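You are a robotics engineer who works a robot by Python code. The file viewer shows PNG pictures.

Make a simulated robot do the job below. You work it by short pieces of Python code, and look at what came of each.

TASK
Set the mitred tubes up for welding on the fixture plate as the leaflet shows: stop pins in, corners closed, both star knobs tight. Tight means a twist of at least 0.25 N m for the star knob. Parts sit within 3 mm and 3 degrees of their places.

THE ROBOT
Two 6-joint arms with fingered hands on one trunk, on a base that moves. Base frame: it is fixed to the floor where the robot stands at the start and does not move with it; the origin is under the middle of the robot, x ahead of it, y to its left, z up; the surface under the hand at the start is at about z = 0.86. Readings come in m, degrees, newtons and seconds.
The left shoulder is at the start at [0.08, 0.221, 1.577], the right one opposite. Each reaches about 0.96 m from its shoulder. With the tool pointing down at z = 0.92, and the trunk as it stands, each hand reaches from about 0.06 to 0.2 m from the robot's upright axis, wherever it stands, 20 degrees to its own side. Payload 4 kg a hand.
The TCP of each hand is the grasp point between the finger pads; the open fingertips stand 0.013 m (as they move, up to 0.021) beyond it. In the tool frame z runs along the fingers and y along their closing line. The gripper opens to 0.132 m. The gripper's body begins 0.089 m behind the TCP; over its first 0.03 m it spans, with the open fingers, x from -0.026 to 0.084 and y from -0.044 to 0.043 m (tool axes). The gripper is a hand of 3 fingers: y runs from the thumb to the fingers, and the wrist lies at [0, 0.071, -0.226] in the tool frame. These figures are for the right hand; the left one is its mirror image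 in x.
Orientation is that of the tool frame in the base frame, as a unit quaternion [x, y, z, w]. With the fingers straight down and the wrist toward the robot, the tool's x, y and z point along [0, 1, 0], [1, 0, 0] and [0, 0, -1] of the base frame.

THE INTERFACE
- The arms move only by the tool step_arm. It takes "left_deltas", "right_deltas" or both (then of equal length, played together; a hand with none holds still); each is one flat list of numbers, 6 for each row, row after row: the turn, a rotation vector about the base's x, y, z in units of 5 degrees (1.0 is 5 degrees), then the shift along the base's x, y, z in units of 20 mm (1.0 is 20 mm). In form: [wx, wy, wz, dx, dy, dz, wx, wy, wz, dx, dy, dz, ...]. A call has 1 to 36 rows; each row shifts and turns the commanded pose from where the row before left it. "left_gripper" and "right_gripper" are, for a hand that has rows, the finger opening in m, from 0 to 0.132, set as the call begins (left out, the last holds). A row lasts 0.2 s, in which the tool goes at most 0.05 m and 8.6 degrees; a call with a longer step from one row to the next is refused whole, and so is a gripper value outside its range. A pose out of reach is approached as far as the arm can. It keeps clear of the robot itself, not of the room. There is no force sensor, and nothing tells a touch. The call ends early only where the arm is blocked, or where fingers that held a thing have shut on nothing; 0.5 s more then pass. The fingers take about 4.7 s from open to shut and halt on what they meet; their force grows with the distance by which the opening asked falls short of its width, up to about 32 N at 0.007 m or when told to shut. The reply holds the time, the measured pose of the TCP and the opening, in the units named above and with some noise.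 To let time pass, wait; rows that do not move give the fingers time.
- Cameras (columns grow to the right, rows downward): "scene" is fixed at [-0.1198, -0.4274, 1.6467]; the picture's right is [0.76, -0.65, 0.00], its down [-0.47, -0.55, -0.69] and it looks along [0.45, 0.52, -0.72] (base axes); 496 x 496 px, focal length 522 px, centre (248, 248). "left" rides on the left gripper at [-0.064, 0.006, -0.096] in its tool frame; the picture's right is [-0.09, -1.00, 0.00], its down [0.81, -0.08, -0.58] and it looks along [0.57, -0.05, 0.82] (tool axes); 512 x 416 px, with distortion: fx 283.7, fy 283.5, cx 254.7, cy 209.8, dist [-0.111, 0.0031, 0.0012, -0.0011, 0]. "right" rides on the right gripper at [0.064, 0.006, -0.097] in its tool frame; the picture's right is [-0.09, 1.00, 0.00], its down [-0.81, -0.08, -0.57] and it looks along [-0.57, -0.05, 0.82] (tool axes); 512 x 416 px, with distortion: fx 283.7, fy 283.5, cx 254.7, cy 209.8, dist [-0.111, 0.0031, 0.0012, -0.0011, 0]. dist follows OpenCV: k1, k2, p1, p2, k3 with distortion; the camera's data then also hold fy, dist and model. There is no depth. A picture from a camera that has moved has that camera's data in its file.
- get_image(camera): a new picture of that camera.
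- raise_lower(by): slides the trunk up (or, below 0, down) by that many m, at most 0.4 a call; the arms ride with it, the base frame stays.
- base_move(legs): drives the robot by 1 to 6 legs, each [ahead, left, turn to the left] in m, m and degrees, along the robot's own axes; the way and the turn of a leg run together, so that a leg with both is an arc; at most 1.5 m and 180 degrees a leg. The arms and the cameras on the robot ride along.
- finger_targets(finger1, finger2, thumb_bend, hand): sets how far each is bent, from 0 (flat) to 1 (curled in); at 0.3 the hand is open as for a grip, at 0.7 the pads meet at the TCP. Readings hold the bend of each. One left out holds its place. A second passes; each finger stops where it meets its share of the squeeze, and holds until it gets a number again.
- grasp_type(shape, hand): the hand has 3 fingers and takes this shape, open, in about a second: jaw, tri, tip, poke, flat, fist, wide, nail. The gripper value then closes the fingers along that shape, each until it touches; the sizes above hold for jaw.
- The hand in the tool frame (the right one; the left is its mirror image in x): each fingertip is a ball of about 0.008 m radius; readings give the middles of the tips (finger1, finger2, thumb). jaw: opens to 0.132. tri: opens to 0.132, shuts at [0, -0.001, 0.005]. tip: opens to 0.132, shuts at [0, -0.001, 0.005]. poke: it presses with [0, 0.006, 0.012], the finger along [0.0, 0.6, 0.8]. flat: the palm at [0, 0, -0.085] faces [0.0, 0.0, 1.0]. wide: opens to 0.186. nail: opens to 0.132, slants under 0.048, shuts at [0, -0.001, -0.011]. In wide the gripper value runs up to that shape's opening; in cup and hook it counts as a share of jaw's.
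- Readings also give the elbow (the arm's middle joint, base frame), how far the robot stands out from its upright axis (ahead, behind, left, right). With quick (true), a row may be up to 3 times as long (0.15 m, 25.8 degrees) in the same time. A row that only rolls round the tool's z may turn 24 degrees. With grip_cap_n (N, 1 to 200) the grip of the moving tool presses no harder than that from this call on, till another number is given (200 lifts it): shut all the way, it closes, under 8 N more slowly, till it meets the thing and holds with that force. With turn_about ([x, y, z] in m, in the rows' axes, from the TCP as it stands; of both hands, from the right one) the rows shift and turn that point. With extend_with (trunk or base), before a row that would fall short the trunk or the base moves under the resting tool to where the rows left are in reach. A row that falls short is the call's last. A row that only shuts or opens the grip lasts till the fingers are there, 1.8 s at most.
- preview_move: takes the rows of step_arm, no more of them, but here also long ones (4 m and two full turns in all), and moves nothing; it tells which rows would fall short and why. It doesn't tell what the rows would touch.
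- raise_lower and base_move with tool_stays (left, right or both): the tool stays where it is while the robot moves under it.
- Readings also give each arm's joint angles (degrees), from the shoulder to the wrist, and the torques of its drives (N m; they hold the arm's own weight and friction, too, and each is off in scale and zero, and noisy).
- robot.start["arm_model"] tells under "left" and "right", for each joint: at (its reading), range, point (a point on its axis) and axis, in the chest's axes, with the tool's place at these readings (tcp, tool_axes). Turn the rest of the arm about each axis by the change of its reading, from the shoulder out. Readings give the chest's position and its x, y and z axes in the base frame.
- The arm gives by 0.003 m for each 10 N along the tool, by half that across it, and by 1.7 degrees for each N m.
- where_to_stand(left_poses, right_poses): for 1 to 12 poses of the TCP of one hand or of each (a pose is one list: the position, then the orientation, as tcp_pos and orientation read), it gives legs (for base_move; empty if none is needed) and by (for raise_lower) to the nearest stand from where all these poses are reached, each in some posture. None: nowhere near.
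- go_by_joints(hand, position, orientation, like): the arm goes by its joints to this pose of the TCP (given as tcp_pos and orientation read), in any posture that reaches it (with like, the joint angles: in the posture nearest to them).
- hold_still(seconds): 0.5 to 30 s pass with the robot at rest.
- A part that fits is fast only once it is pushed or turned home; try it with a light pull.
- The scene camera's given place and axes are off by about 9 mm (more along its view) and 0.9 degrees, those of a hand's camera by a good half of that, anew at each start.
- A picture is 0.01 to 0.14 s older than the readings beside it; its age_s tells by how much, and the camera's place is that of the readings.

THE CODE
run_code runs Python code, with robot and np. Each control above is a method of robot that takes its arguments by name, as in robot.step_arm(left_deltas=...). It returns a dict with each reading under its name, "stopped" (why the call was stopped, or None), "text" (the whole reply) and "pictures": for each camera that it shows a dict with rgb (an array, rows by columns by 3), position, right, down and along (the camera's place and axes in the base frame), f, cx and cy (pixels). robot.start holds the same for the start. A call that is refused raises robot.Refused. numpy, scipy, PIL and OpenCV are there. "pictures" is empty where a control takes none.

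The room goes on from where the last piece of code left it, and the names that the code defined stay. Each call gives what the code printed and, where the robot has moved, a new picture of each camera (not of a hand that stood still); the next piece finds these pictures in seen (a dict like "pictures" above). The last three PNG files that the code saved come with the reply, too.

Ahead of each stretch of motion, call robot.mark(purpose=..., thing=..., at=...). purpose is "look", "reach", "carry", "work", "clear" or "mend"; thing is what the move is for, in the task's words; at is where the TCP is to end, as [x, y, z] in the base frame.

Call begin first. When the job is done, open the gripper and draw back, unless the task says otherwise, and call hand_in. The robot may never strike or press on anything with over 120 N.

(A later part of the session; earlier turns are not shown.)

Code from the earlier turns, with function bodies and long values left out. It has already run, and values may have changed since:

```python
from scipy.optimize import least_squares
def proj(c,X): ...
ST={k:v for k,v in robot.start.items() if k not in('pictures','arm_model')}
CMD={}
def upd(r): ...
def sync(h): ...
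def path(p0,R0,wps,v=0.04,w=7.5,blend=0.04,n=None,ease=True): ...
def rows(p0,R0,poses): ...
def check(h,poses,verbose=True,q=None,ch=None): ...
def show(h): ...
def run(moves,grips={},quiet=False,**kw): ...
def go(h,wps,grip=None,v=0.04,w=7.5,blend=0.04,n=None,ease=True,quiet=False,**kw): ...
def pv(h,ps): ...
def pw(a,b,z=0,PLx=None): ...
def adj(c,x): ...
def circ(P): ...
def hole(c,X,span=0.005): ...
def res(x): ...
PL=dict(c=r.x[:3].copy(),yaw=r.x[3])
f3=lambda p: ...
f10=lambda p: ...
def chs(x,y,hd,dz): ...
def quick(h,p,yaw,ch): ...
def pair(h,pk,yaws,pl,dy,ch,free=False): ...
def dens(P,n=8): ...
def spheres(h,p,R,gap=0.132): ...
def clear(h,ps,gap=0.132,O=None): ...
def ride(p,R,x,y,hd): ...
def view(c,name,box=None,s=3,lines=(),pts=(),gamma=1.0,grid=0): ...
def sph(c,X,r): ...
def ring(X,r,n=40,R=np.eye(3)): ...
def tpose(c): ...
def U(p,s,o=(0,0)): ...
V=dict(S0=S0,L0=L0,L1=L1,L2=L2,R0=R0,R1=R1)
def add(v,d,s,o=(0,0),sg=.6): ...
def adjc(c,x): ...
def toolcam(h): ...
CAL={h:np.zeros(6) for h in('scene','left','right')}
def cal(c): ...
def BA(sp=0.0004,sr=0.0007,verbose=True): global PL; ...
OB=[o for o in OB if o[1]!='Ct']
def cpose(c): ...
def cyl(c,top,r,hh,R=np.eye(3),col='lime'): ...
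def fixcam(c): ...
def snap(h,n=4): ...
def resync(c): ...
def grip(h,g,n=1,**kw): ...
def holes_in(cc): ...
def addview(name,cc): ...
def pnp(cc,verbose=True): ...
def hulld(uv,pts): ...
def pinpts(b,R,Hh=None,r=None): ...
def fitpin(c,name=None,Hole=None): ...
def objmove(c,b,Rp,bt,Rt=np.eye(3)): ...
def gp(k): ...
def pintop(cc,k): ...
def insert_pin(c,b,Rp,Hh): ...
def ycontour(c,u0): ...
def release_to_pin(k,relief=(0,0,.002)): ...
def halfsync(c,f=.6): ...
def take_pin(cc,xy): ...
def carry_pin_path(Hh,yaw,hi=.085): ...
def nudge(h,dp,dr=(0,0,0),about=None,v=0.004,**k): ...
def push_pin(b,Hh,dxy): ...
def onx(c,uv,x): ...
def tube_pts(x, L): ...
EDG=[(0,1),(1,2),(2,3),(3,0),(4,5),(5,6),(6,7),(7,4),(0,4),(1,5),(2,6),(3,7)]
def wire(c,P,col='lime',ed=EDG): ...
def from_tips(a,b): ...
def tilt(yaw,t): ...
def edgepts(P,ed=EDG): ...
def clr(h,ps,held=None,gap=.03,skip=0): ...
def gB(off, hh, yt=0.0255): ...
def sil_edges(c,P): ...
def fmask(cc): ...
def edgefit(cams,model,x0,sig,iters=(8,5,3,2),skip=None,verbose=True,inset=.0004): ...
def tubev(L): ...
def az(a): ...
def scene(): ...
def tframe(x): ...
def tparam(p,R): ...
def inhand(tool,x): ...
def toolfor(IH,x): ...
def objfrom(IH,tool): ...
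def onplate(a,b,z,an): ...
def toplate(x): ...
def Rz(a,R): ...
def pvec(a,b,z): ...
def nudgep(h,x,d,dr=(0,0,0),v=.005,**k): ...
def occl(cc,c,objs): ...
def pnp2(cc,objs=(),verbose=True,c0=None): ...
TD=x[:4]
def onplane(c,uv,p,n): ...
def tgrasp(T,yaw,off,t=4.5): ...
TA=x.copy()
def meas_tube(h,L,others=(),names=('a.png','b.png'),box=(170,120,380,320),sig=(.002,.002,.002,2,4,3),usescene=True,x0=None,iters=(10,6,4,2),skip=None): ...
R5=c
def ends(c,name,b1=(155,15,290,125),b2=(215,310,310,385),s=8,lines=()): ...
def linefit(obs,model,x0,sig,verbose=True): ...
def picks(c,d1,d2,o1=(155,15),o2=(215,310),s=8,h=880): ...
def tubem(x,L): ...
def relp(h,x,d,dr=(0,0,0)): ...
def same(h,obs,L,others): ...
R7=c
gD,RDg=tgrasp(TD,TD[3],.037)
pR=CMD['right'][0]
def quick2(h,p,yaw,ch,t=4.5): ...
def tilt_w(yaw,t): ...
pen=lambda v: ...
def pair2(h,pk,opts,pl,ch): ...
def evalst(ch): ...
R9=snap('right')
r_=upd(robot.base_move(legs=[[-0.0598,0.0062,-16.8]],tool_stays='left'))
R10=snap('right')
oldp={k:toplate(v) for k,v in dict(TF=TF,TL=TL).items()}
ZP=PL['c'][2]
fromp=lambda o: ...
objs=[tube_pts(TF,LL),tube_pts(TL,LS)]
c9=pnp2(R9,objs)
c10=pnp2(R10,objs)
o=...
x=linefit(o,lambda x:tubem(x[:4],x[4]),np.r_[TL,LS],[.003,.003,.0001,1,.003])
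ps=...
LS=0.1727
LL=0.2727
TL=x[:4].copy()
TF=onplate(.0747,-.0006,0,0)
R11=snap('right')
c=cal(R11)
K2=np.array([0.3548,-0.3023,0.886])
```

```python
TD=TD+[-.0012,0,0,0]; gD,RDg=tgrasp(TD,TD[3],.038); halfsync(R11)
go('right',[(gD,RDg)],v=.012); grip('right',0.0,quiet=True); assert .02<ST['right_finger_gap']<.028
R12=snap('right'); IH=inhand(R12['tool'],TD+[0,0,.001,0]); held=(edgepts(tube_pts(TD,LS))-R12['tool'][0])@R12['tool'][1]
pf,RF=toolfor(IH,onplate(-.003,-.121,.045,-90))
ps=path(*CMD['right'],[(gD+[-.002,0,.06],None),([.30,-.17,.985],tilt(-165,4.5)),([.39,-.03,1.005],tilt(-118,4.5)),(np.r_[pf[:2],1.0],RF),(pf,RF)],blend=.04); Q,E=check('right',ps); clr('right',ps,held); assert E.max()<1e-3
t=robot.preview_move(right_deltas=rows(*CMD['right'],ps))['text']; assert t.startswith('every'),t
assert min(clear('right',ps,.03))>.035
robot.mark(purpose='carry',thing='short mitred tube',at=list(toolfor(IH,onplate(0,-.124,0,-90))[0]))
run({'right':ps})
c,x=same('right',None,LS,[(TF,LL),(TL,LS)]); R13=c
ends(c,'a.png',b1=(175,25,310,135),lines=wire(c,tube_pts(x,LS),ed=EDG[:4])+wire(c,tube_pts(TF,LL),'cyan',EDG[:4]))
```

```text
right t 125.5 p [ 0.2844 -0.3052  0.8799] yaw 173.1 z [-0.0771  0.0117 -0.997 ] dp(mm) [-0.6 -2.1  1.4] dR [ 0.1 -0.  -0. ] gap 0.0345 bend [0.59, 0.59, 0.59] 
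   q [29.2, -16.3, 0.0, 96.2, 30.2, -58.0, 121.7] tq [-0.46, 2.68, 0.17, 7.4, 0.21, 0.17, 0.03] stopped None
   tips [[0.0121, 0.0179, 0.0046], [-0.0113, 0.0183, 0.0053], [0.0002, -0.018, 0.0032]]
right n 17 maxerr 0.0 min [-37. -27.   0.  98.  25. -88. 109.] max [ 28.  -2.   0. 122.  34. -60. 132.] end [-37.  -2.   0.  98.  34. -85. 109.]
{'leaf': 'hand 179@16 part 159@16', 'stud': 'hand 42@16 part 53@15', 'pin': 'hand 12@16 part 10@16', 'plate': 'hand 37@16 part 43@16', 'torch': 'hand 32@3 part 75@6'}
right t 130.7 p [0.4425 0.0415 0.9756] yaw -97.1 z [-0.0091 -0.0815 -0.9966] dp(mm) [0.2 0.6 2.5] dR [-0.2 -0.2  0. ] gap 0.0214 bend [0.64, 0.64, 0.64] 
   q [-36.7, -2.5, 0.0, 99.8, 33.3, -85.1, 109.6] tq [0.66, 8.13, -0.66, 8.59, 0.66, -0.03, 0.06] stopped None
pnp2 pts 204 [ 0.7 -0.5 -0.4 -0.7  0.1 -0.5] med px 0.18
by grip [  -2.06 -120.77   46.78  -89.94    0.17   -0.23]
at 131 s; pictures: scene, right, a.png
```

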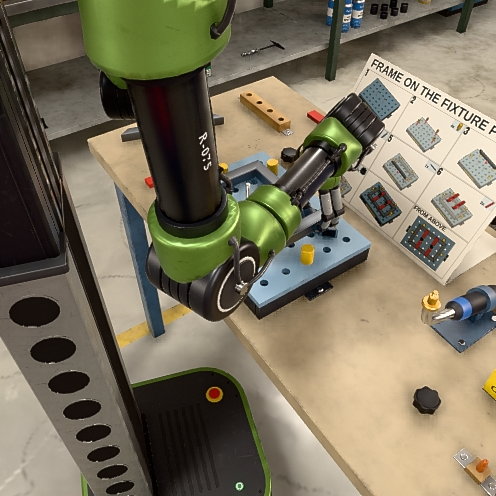

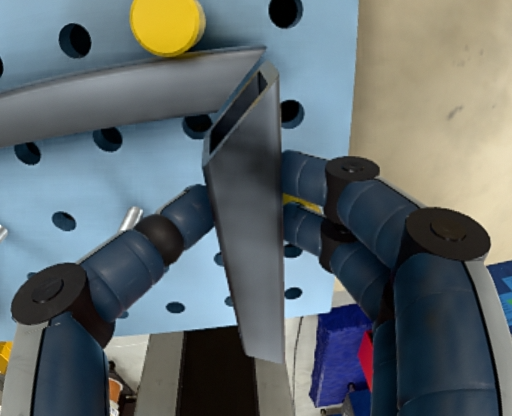

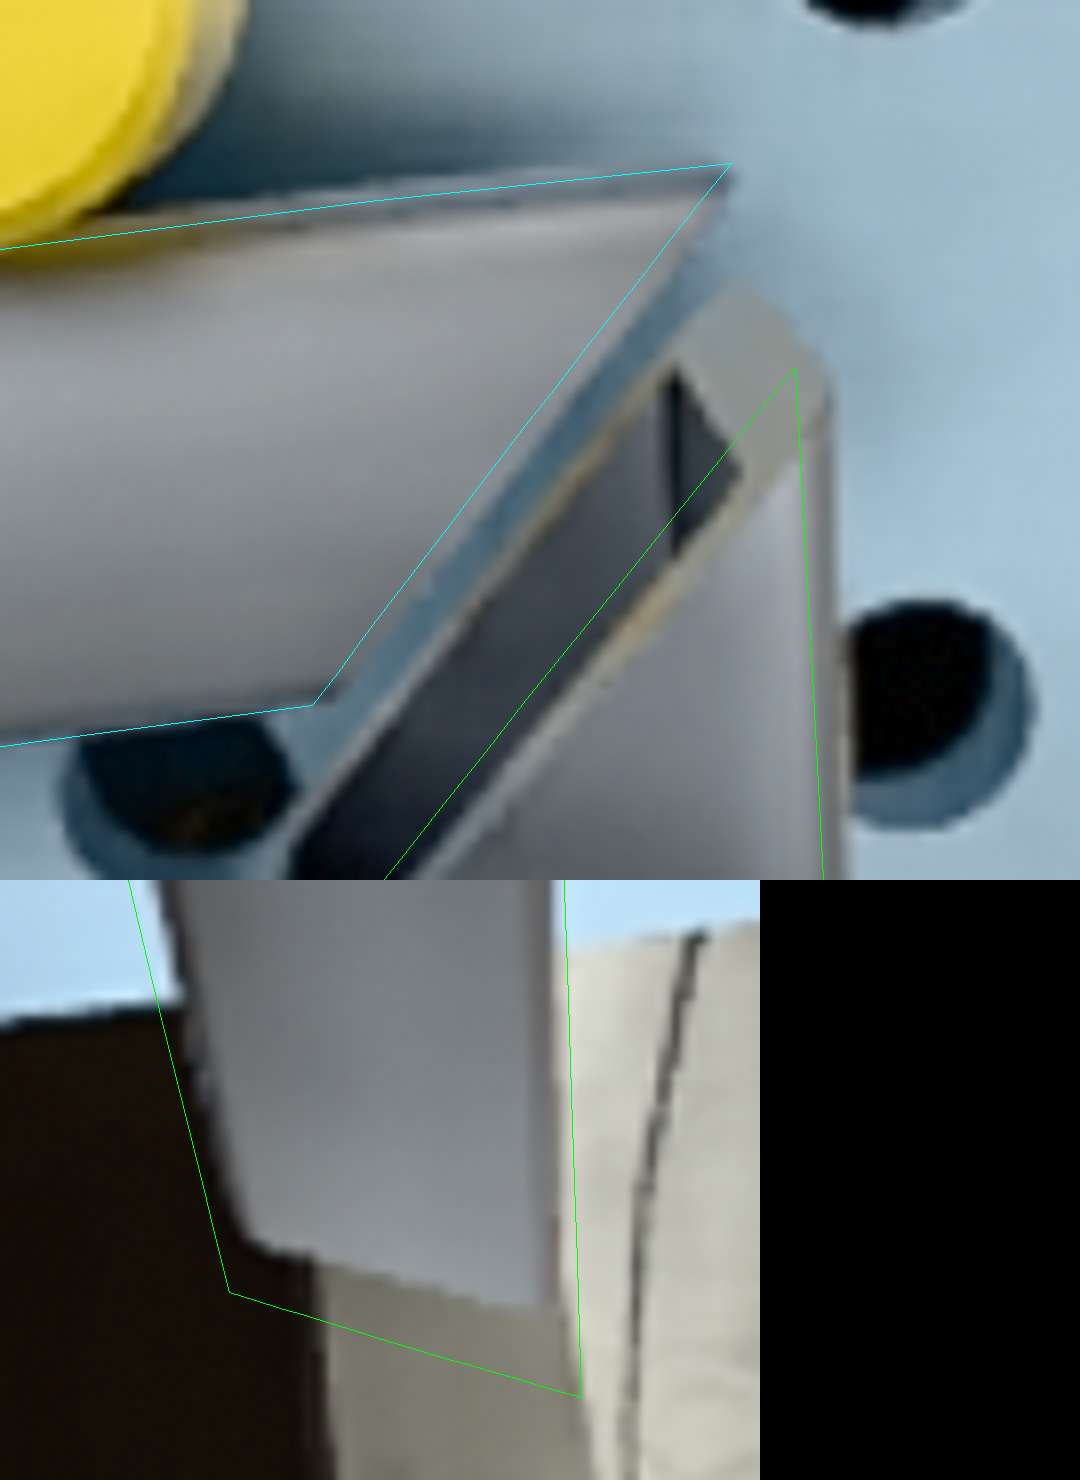

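```python
o=picks(c,{(1,2):[(780,482),(620,670),(470,850)],(5,6):[(700,325),(500,552),(310,785)],(8,9):[(836,450),(857,860)]},{(0,3):[(280,1252),(520,1312)],(8,9):[(553,900),(565,1290)],(10,11):[(160,900),(235,1215)]},o1=(175,25))+[(c,(10,11),np.array([205.3,180]))]
x=linefit(o,lambda x:tubem(x,LS),x,[.003,.003,.002,2,4,3]); print(toplate(x))
oF=picks(c,{(0,3):[(700,235),(530,458),(365,672)],(8,9):[(260,200),(690,158)],(10,11):[(20,740),(300,705)]},{},o1=(175,25))+picks(c9,{(1,2):[(215,158),(300,220),(398,295)],(8,9):[(230,117),(900,16)],(10,11):[(430,297),(900,222)]},{},o1=(150,0),s=4.2)
xf=linefit(oF,lambda x:tubem(x[:4],x[4]),np.r_[TF,LL],[.003,.003,.0001,1,.003]); print(toplate(xf[:4]),xf[4])
view(c,'a.png',(150,30,350,380),4,wire(c,tube_pts(x,LS),ed=EDG[:4]+[(5,6)])+wire(c,tube_pts(xf[:4],xf[4]),'cyan',EDG[:4]))
print('tcp on plate',toplate(c['tool'][0]))
```

```text
linefit [  0.4044   0.0456   0.9547 -97.4622   2.4895   2.4963] sd [0.0002 0.0001 0.0004 0.0901 0.2414 0.5623] res [-0.3 -0.   0.1 -1.2  0.5  1.2 -0.6  0.5 -0.2 -0.2 -0.9  0.1 -0.5 -0.8 -0.1]
[  -2.4  -121.02   44.18  -90.42    2.49    2.5 ]
linefit [ 0.4955  0.1549  0.9106 -6.9018  0.2747] sd [0.0001 0.0002 0.0001 0.0518 0.0004] res [ 0.2 -0.2 -0.   0.9  0.2  0.7  0.9 -0.3 -0.1  0.5 -1.1 -0.3 -0.6 -1.4]
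[74.59 -1.34  0.01  0.14] 0.27474680569431964
tcp on plate [  36.71 -120.72   64.47]
at 131 s; pictures: a.png
```

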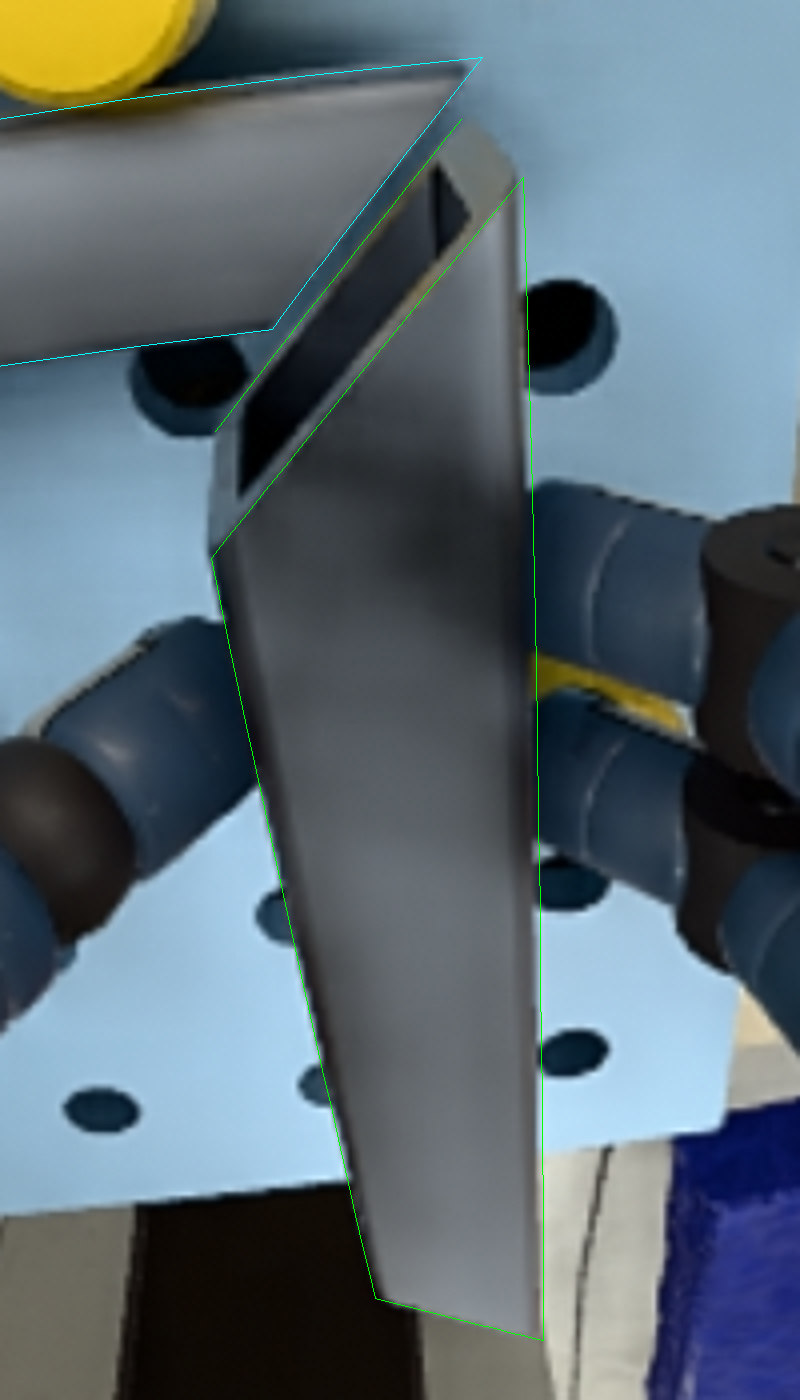

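```python
LL=0.2743; TF=xf[:4].copy(); IH=inhand(c['tool'],x); dr=(-1.5,2.3,.42)
go('right',[relp('right',x,(-2.6,-1.3,-6),dr),relp('right',x,(-2.6,-1.3,-23),dr),relp('right',x,(-1.0,-2.2,-41),dr)],v=.009,blend=.003)
c,x=same('right',None,LS,[(TF,LL),(TL,LS)]); R14=c
ends(c,'a.png',b1=(180,35,310,175),s=7,lines=wire(c,tube_pts(x,LS),ed=EDG[:4])+wire(c,tube_pts(TF,LL),'cyan',EDG[:4]))
```

```text
right t 132.4 p [0.4414 0.0393 0.9318] yaw -96.5 z [-0.0537 -0.0989 -0.9936] dp(mm) [0.1 0.  1.2] dR [-0. -0. -0.] gap 0.0214 bend [0.64, 0.64, 0.64] 
   q [-36.9, -0.8, 0.0, 90.7, 33.1, -81.3, 106.9] tq [0.5, 8.61, -0.08, 8.54, 0.45, -0.01, 0.07] stopped None
pnp2 pts 204 [-0.3  0.6 -1.1 -0.4 -0.9  1.3] med px 0.18
by grip [  -4.68 -122.81    1.36  -89.97    0.09    1.17]
at 132 s; pictures: scene, right, a.png
```

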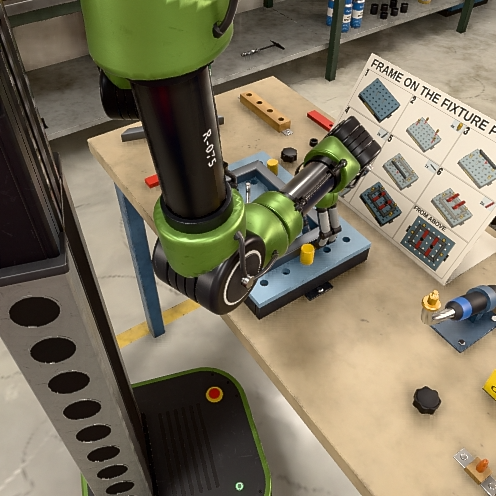

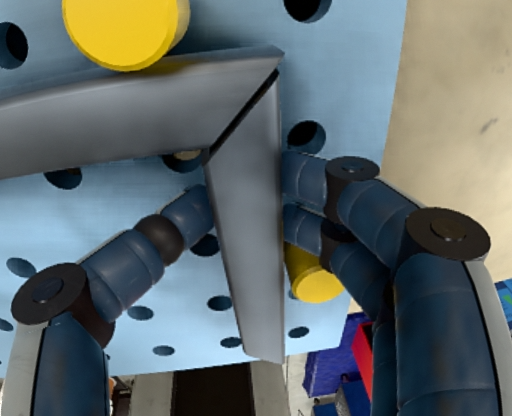

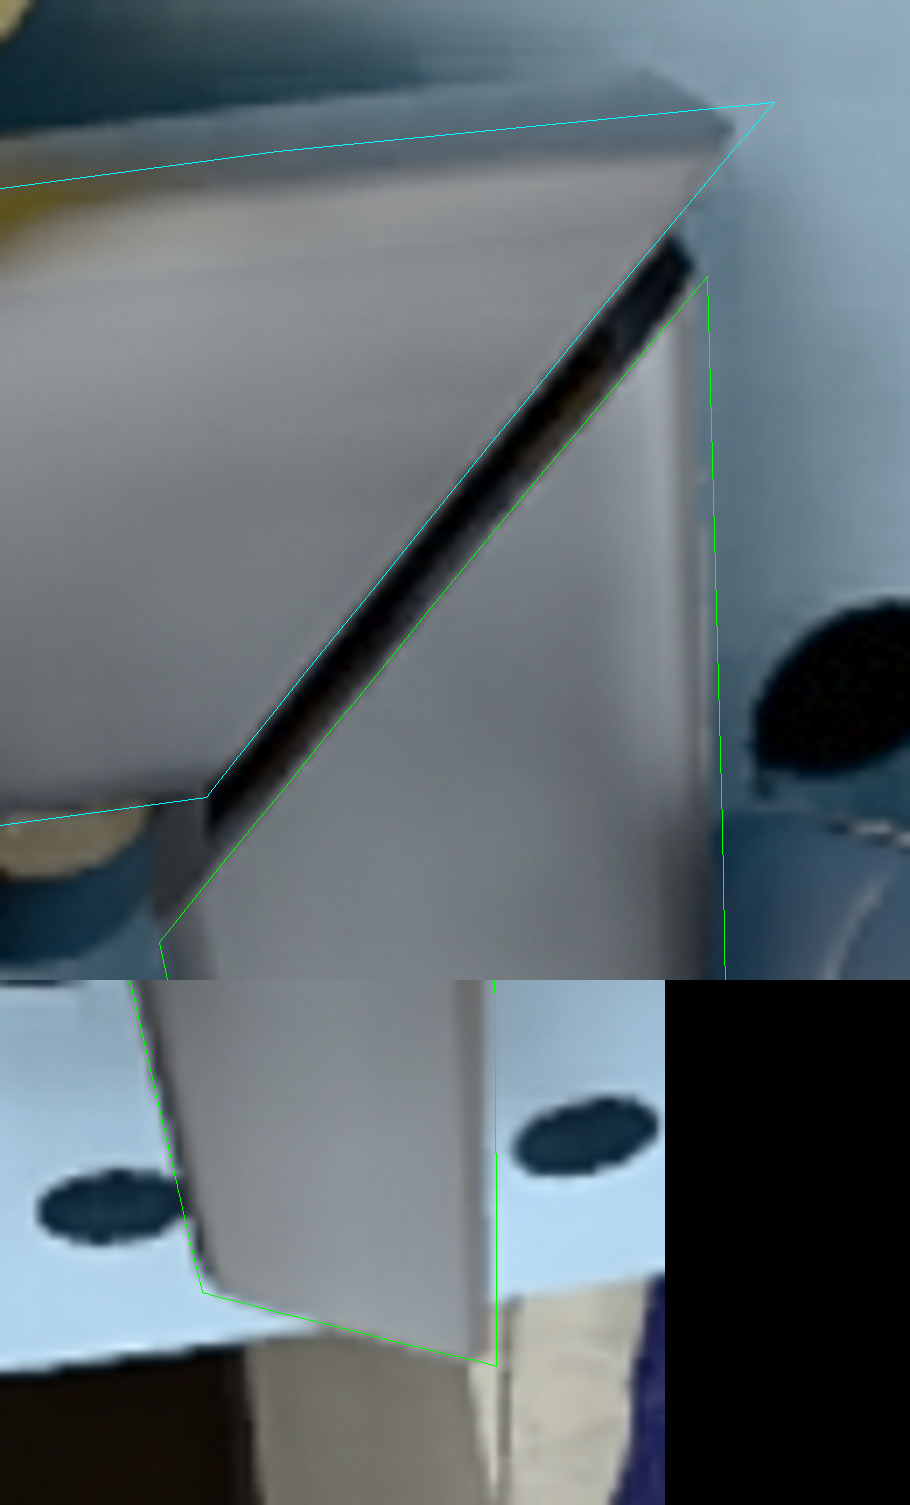

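```python
go('right',[relp('right',x,(3.5,-1.6,-.3)),relp('right',x,(3.9,-1.6,-2.0))],v=.0022,blend=.0005)
c,x=same('right',None,LS,[(TF,LL),(TL,LS)]); R15=c
ends(c,'a.png',b1=(180,45,310,185),s=7,lines=wire(c,tube_pts(x,LS),ed=[(0,1),(2,3),(0,3)])+wire(c,tube_pts(TF,LL),'cyan',[(0,1),(2,3)]))
```

```text
right t 133.5 p [0.4451 0.0369 0.9293] yaw -96.5 z [-0.0537 -0.0989 -0.9936] dp(mm) [ 0.2 -0.3  0.7] dR [-0. -0. -0.] gap 0.0212 bend [0.65, 0.65, 0.64] 
   q [-36.5, -0.3, 0.0, 89.8, 33.2, -81.3, 106.3] tq [-0.13, 10.44, -0.46, 8.8, 0.63, 0.05, -0.03] stopped None
pnp2 pts 198 [-0.4  0.8 -0.3 -0.8 -0.5  1.5] med px 0.17
by grip [  -0.88 -124.66   -0.34  -89.98    0.09    1.17]
at 134 s; pictures: scene, right, a.png
```

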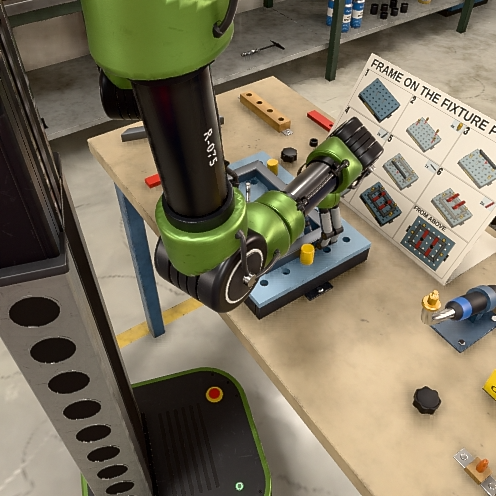

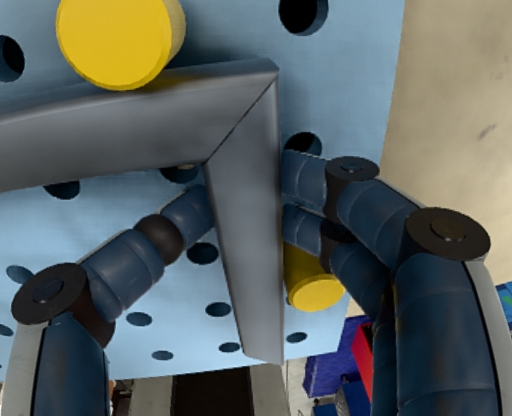

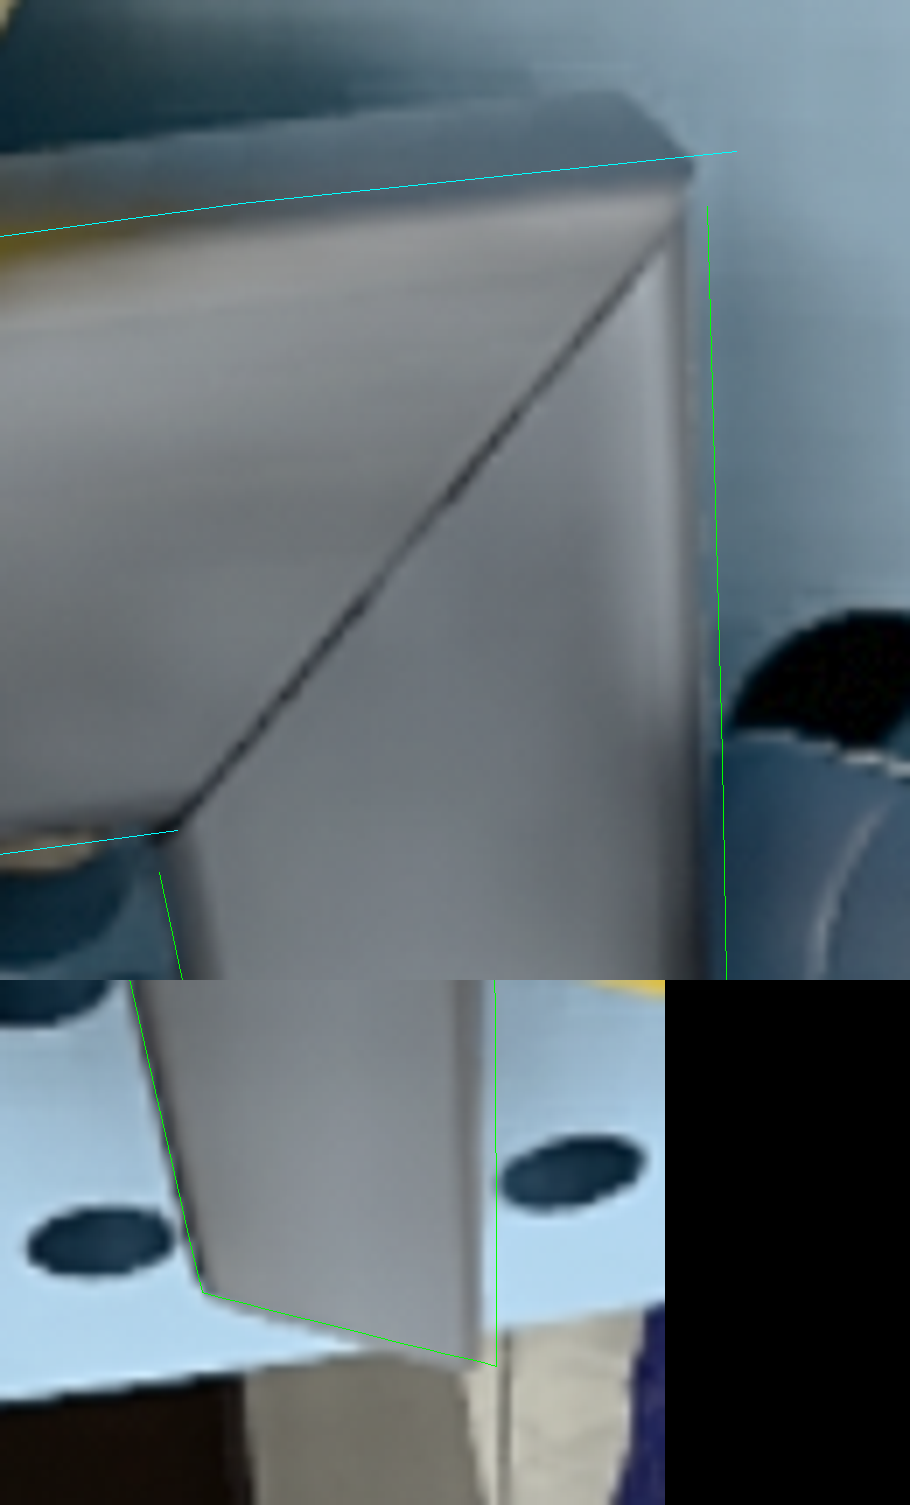

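```python
robot.mark(purpose='clear',thing='short mitred tube',at=list(CMD['right'][0]+[0,0,.07]))
grip('right',0.036,quiet=True)
c,x=same('right',None,LS,[(TF,LL),(TL,LS)]); R16=c; TR=np.r_[x[:2],ZP,x[3]]
L29=snap('left'); xa=edgefit([cal(L29)],tubev(LL),TA,[.003,.003,.0001,1]); assert np.linalg.norm(xa[:2]-TA[:2])<.003
halfsync(L29); gA,RA=tgrasp(TA,TA[3],0); pR=CMD['right'][0]
psR=path(*CMD['right'],[(pR+[0.001,0,.04],None)],v=.02,ease=False)
psR+=path(*psR[-1],[(np.r_[pR[:2],1.0],None),([.345,-.09,1.0],tilt(-168,4.5))],blend=.03)
nn=len(psR); psL=[CMD['left']]*(nn-5)+path(*CMD['left'],[(gA,RA)],n=5)
t=robot.preview_move(right_deltas=rows(*CMD['right'],psR),left_deltas=rows(*CMD['left'],psL))['text']; assert t.startswith('every'),t
clr('right',psR,gap=.036); assert min(clear('right',psR,.036))>.04
robot.mark(purpose='reach',thing='long mitred tube',at=list(gA))
run({'right':psR,'left':psL})
R17=snap('right'); L30=snap('left'); objs=[tube_pts(TF,LL),tube_pts(TL,LS),tube_pts(TR,LS)]; c17=pnp2(R17,objs)
view(c17,'a.png',(100,100,400,360),5,sum([wire(c17,P,ed=EDG[:4]) for P in objs],[]))
c=cal(L30); view(c,'b.png',None,2,wire(c,tube_pts(TA,LL),ed=EDG[:4]))
```

```text
tips [[0.0126, 0.0263, 0.0054], [-0.0124, 0.026, 0.0064], [-0.0004, -0.0272, 0.0038]]
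pnp2 pts 213 [-0.4  0.6 -0.3  0.4 -0.6  1. ] med px 0.18
by grip [  -0.39 -124.6    -0.62  -89.95   -0.06    1.13]
fit [   0.5063    0.6036    0.8608 -113.1233] n [111] med px 0.64
{'leaf': 'hand 155@0', 'stud': 'hand 29@0', 'pin': 'hand 5@0', 'plate': 'hand 7@0', 'torch': 'hand 65@14'}
right t 138.2 p [ 0.3424 -0.089   0.9995] yaw -167.9 z [-0.0763 -0.018  -0.9969] dp(mm) [-2.6  1.  -0.5] dR [-0.1 -0.   0.1] gap 0.036 bend [0.59, 0.59, 0.59] 
   q [-21.3, -25.9, 0.0, 123.5, 10.0, -63.3, 162.6] tq [-0.12, -0.2, -0.15, 8.03, -0.14, 0.31, 0.06] stopped None
left t 138.2 p [0.5064 0.6037 0.8806] yaw -113.2 z [-0.0352 -0.0723 -0.9968] dp(mm) [-0.6 -0.2  1.8] dR [-0.   0.2 -0. ] gap 0.0368 bend [0.59, 0.59, 0.59] 
   q [72.2, -6.4, 0.0, 87.7, -15.0, -48.6, -154.1] tq [0.62, 6.38, 0.06, 6.25, -0.38, 0.43, -0.15] stopped None
pnp2 pts 383 [ 1.2  0.1  0.3 -1.1  0.6  0.1] med px 0.21
at 138 s; pictures: scene, right, left, a.png, b.png
```

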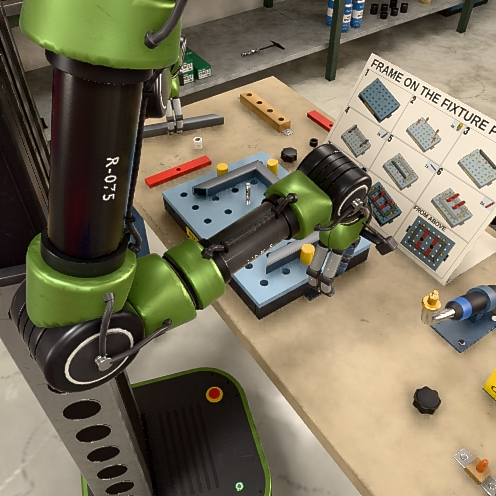

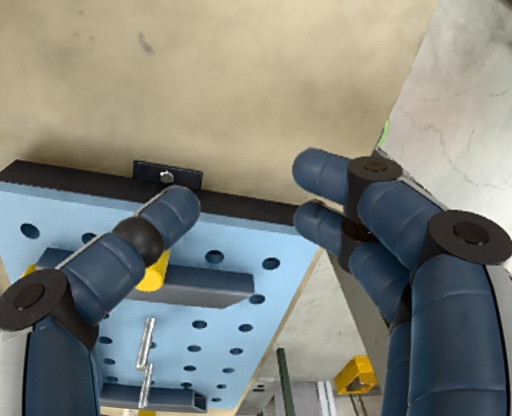

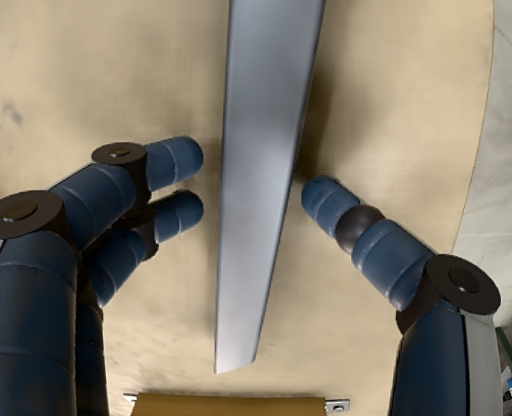

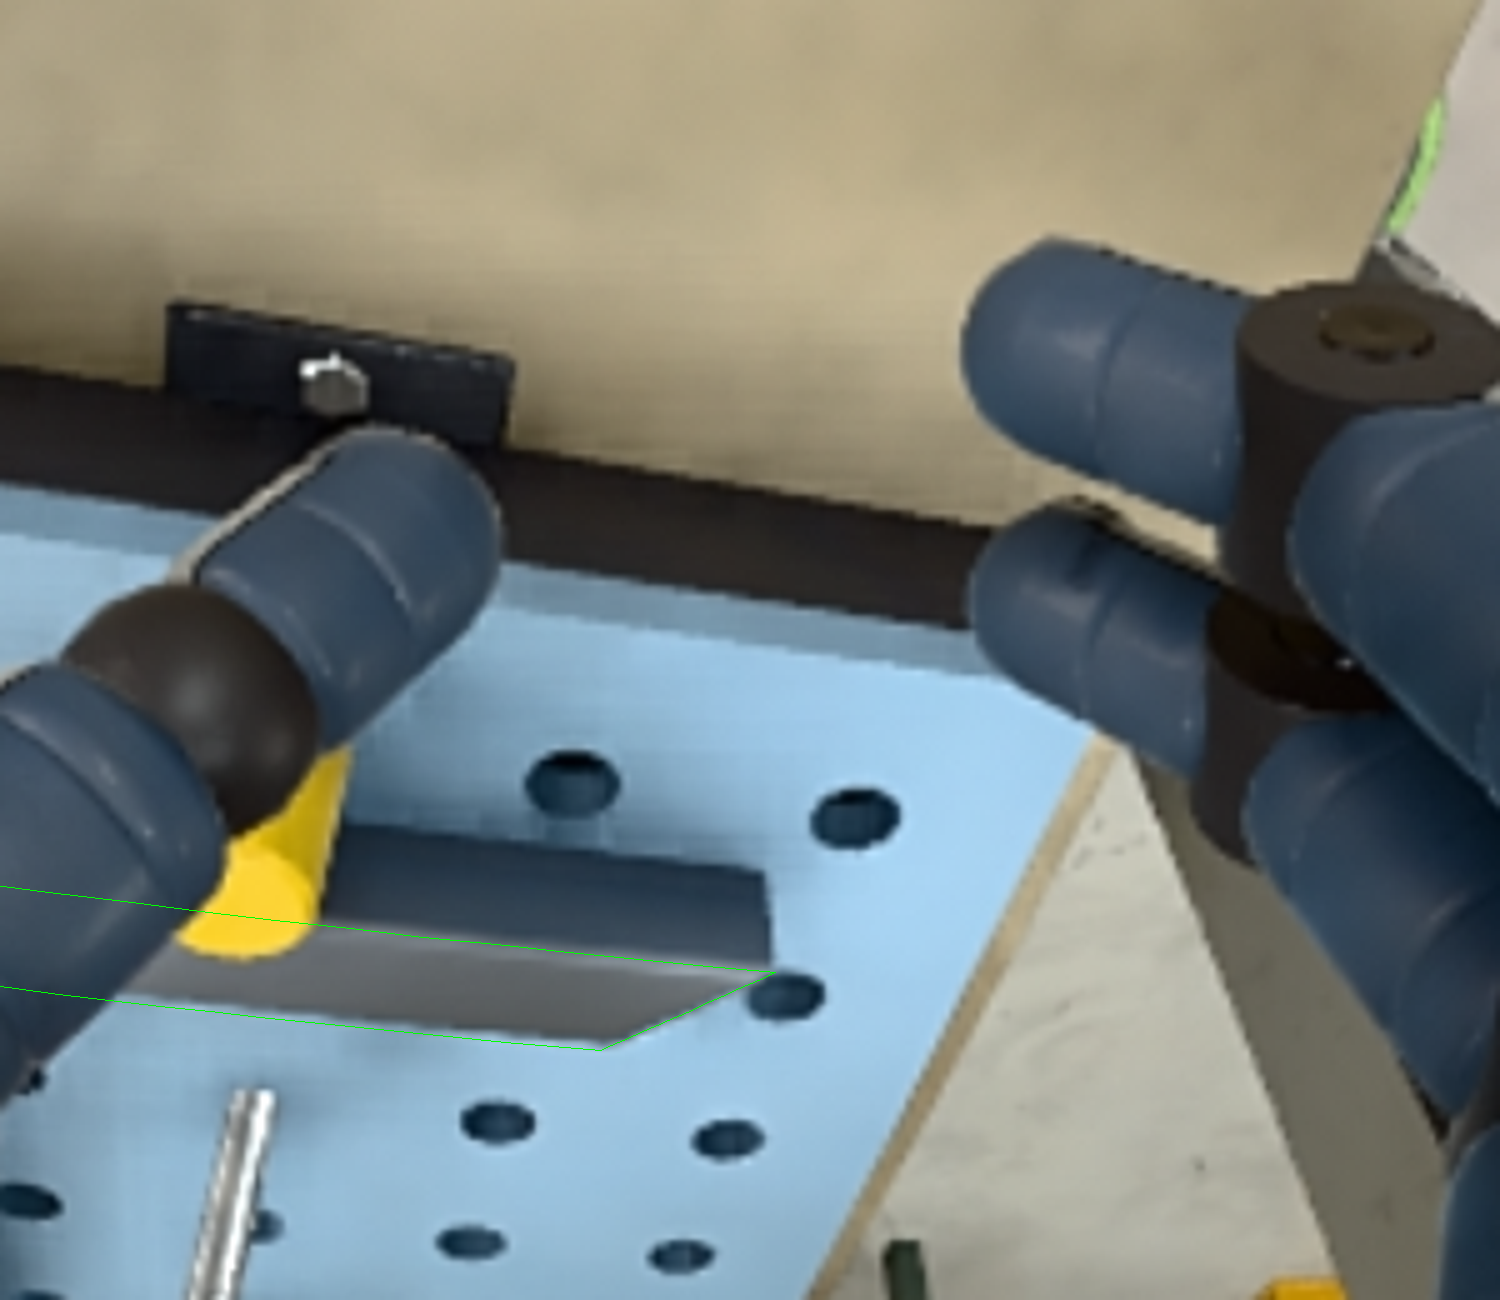

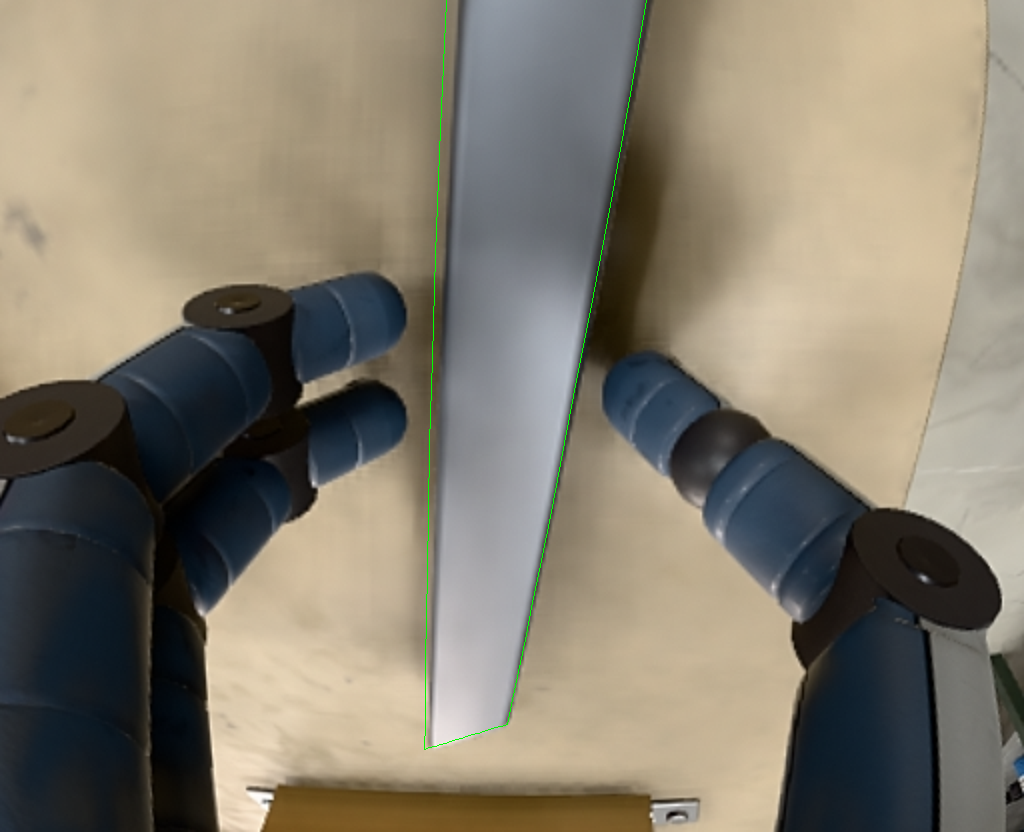

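```python
grip('left',0.0); assert .02<ST['left_finger_gap']<.028
L31=snap('left'); IH=inhand(L31['tool'],TA+[0,0,.001,0]); print(IH[0]); held=(edgepts(tube_pts(TA,LL))-L31['tool'][0])@L31['tool'][1]
pf,RF=toolfor(IH,onplate(-.085,.001,.012,180))
ps=path(*CMD['left'],[(gA+[0.003,0,.07],None),([.555,.42,1.0],tilt(-135,4.5)),([.50,.25,1.012],tilt(-163,4.5)),(np.r_[pf[:2],1.005],RF),(pf,RF)],blend=.035); pv('left',ps); clr('left',ps,held)
```

```text
left t 140.2 p [0.5054 0.6048 0.8799] yaw -113.3 z [-0.0357 -0.0742 -0.9966] dp(mm) [-1.6  0.9  1.1] dR [-0.1  0.3 -0.2] gap 0.0202 bend [0.64, 0.64, 0.64] 
   q [72.3, -6.4, 0.0, 87.7, -15.0, -48.6, -154.1] tq [-0.26, 6.98, 0.02, 7.15, -0.33, 0.31, -0.12] stopped None
   tips [[-0.012, 0.0189, 0.0048], [0.0118, 0.0185, 0.0051], [0.0001, -0.0181, 0.0023]]
[0.0018 0.     0.0058]
left n 19 maxerr 0.0002 min [ -54.  -40.    0.   91.  -35.  -77. -156.] max [  72.   -7.    0.  131.  -14.  -51. -101.] end [ -54.  -38.    0.  119.  -35.  -73. -101.]
max step (np.float64(6.170240790821262), np.float64(0.03946269945846656))
left hand would fall short: row 10, 11, 12, 13, 14, 15, 16, 17, 18, 19 (row 10: the arm would meet the robot's body; short by 0.017 m and 3.0 degrees; another posture of the arm reaches the last pose; with extend_with the robot looks for a place from which the rows are in reach)
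left fingertips at the last pose, as now bent (base frame): [[0.32, 0.193, 0.938], [0.317, 0.169, 0.938], [0.354, 0.176, 0.937]]
{'leaf': 'hand 164@10 part 87@7', 'stud': 'hand 18@12 part 22@13', 'pin': 'hand 47@10 part 42@9', 'plate': 'hand 5@18 part 10@18', 'torch': 'hand 346@17 part 279@15'}
at 140 s; pictures: scene, left
```

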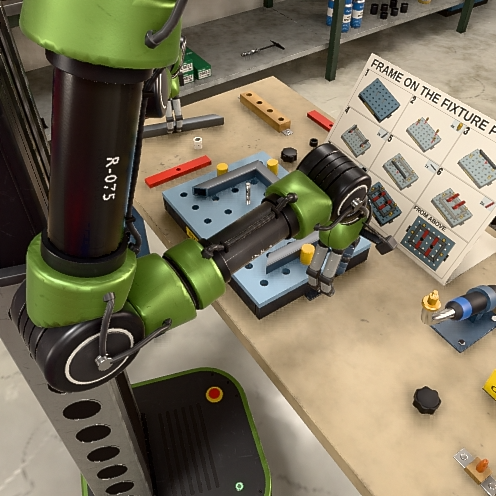

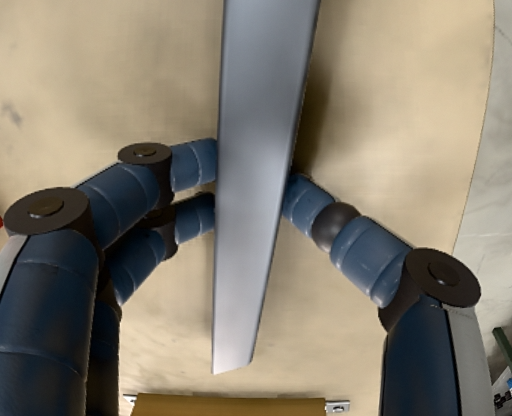

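```python
ps=path(*CMD['left'],[(gA+[0.003,0,.07],None),([.555,.42,1.0],tilt(-122,4.5)),([.535,.22,1.012],tilt(-143,4.5)),(np.r_[pf[:2],1.008],RF),(pf,RF)],blend=.04); Q,E=check('left',ps); clr('left',ps,held)
t=robot.preview_move(left_deltas=rows(*CMD['left'],ps))['text']; assert t.startswith('every'),t
robot.mark(purpose='carry',thing='long mitred tube',at=list(toolfor(IH,onplate(-.074,0,0,180))[0]))
run({'left':ps})
OT=[(TF,LL),(TL,LS),(TR,LS)]
def obsR():
    cc=snap('right'); return pnp2(cc,[tube_pts(o,l) for o,l in OT+[(x,LL)]])
c,x=same('left',None,LL,OT); L32=c; cr=obsR(); cs=scene()
def allw(c,x): return wire(c,tube_pts(x,LL),ed=EDG[:4]+[(0,4),(1,5),(4,5)])+sum([wire(c,tube_pts(o,l),'cyan',EDG[:4]) for o,l in OT],[])
view(c,'a.png',(130,230,380,416),5.5,allw(c,x)); view(cr,'b.png',(130,240,330,416),6,allw(cr,x)); view(cs,'c.png',(160,150,330,310),7,allw(cs,x))
```

```text
left n 21 maxerr 0.0002 min [ -54.  -39.    0.   91.  -35.  -85. -155.] max [  72.   -7.    0.  131.  -14.  -51. -101.] end [ -54.  -38.    0.  119.  -35.  -73. -101.]
{'leaf': 'hand 141@10 part 61@8', 'stud': 'hand 22@14 part 24@15', 'pin': 'hand 38@9 part 44@9', 'plate': 'hand 5@20 part 10@20', 'torch': 'hand 346@19 part 270@16'}
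left t 145.7 p [0.3383 0.1783 0.943 ] yaw 172.9 z [-0.0796  0.0177 -0.9967] dp(mm) [ 0.2 -0.2  2.2] dR [ 0.2 -0.1  0. ] gap 0.02 bend [0.64, 0.64, 0.64] 
   q [-55.5, -38.0, 0.0, 120.2, -35.2, -74.2, -99.6] tq [0.14, -2.43, 0.0, 7.21, -0.87, 0.04, -0.15] stopped None
pnp2 pts 151 [-0.9  0.2  0.2 -2.   0.9 -1.1] med px 0.17
by grip [-85.75   0.53  14.55 179.92  -0.11   0.05]
pnp2 pts 221 [ 0.9  0.1  0.5 -0.8 -0.1  1.1] med px 0.19
at 146 s; pictures: scene, left, a.png, b.png, c.png
```

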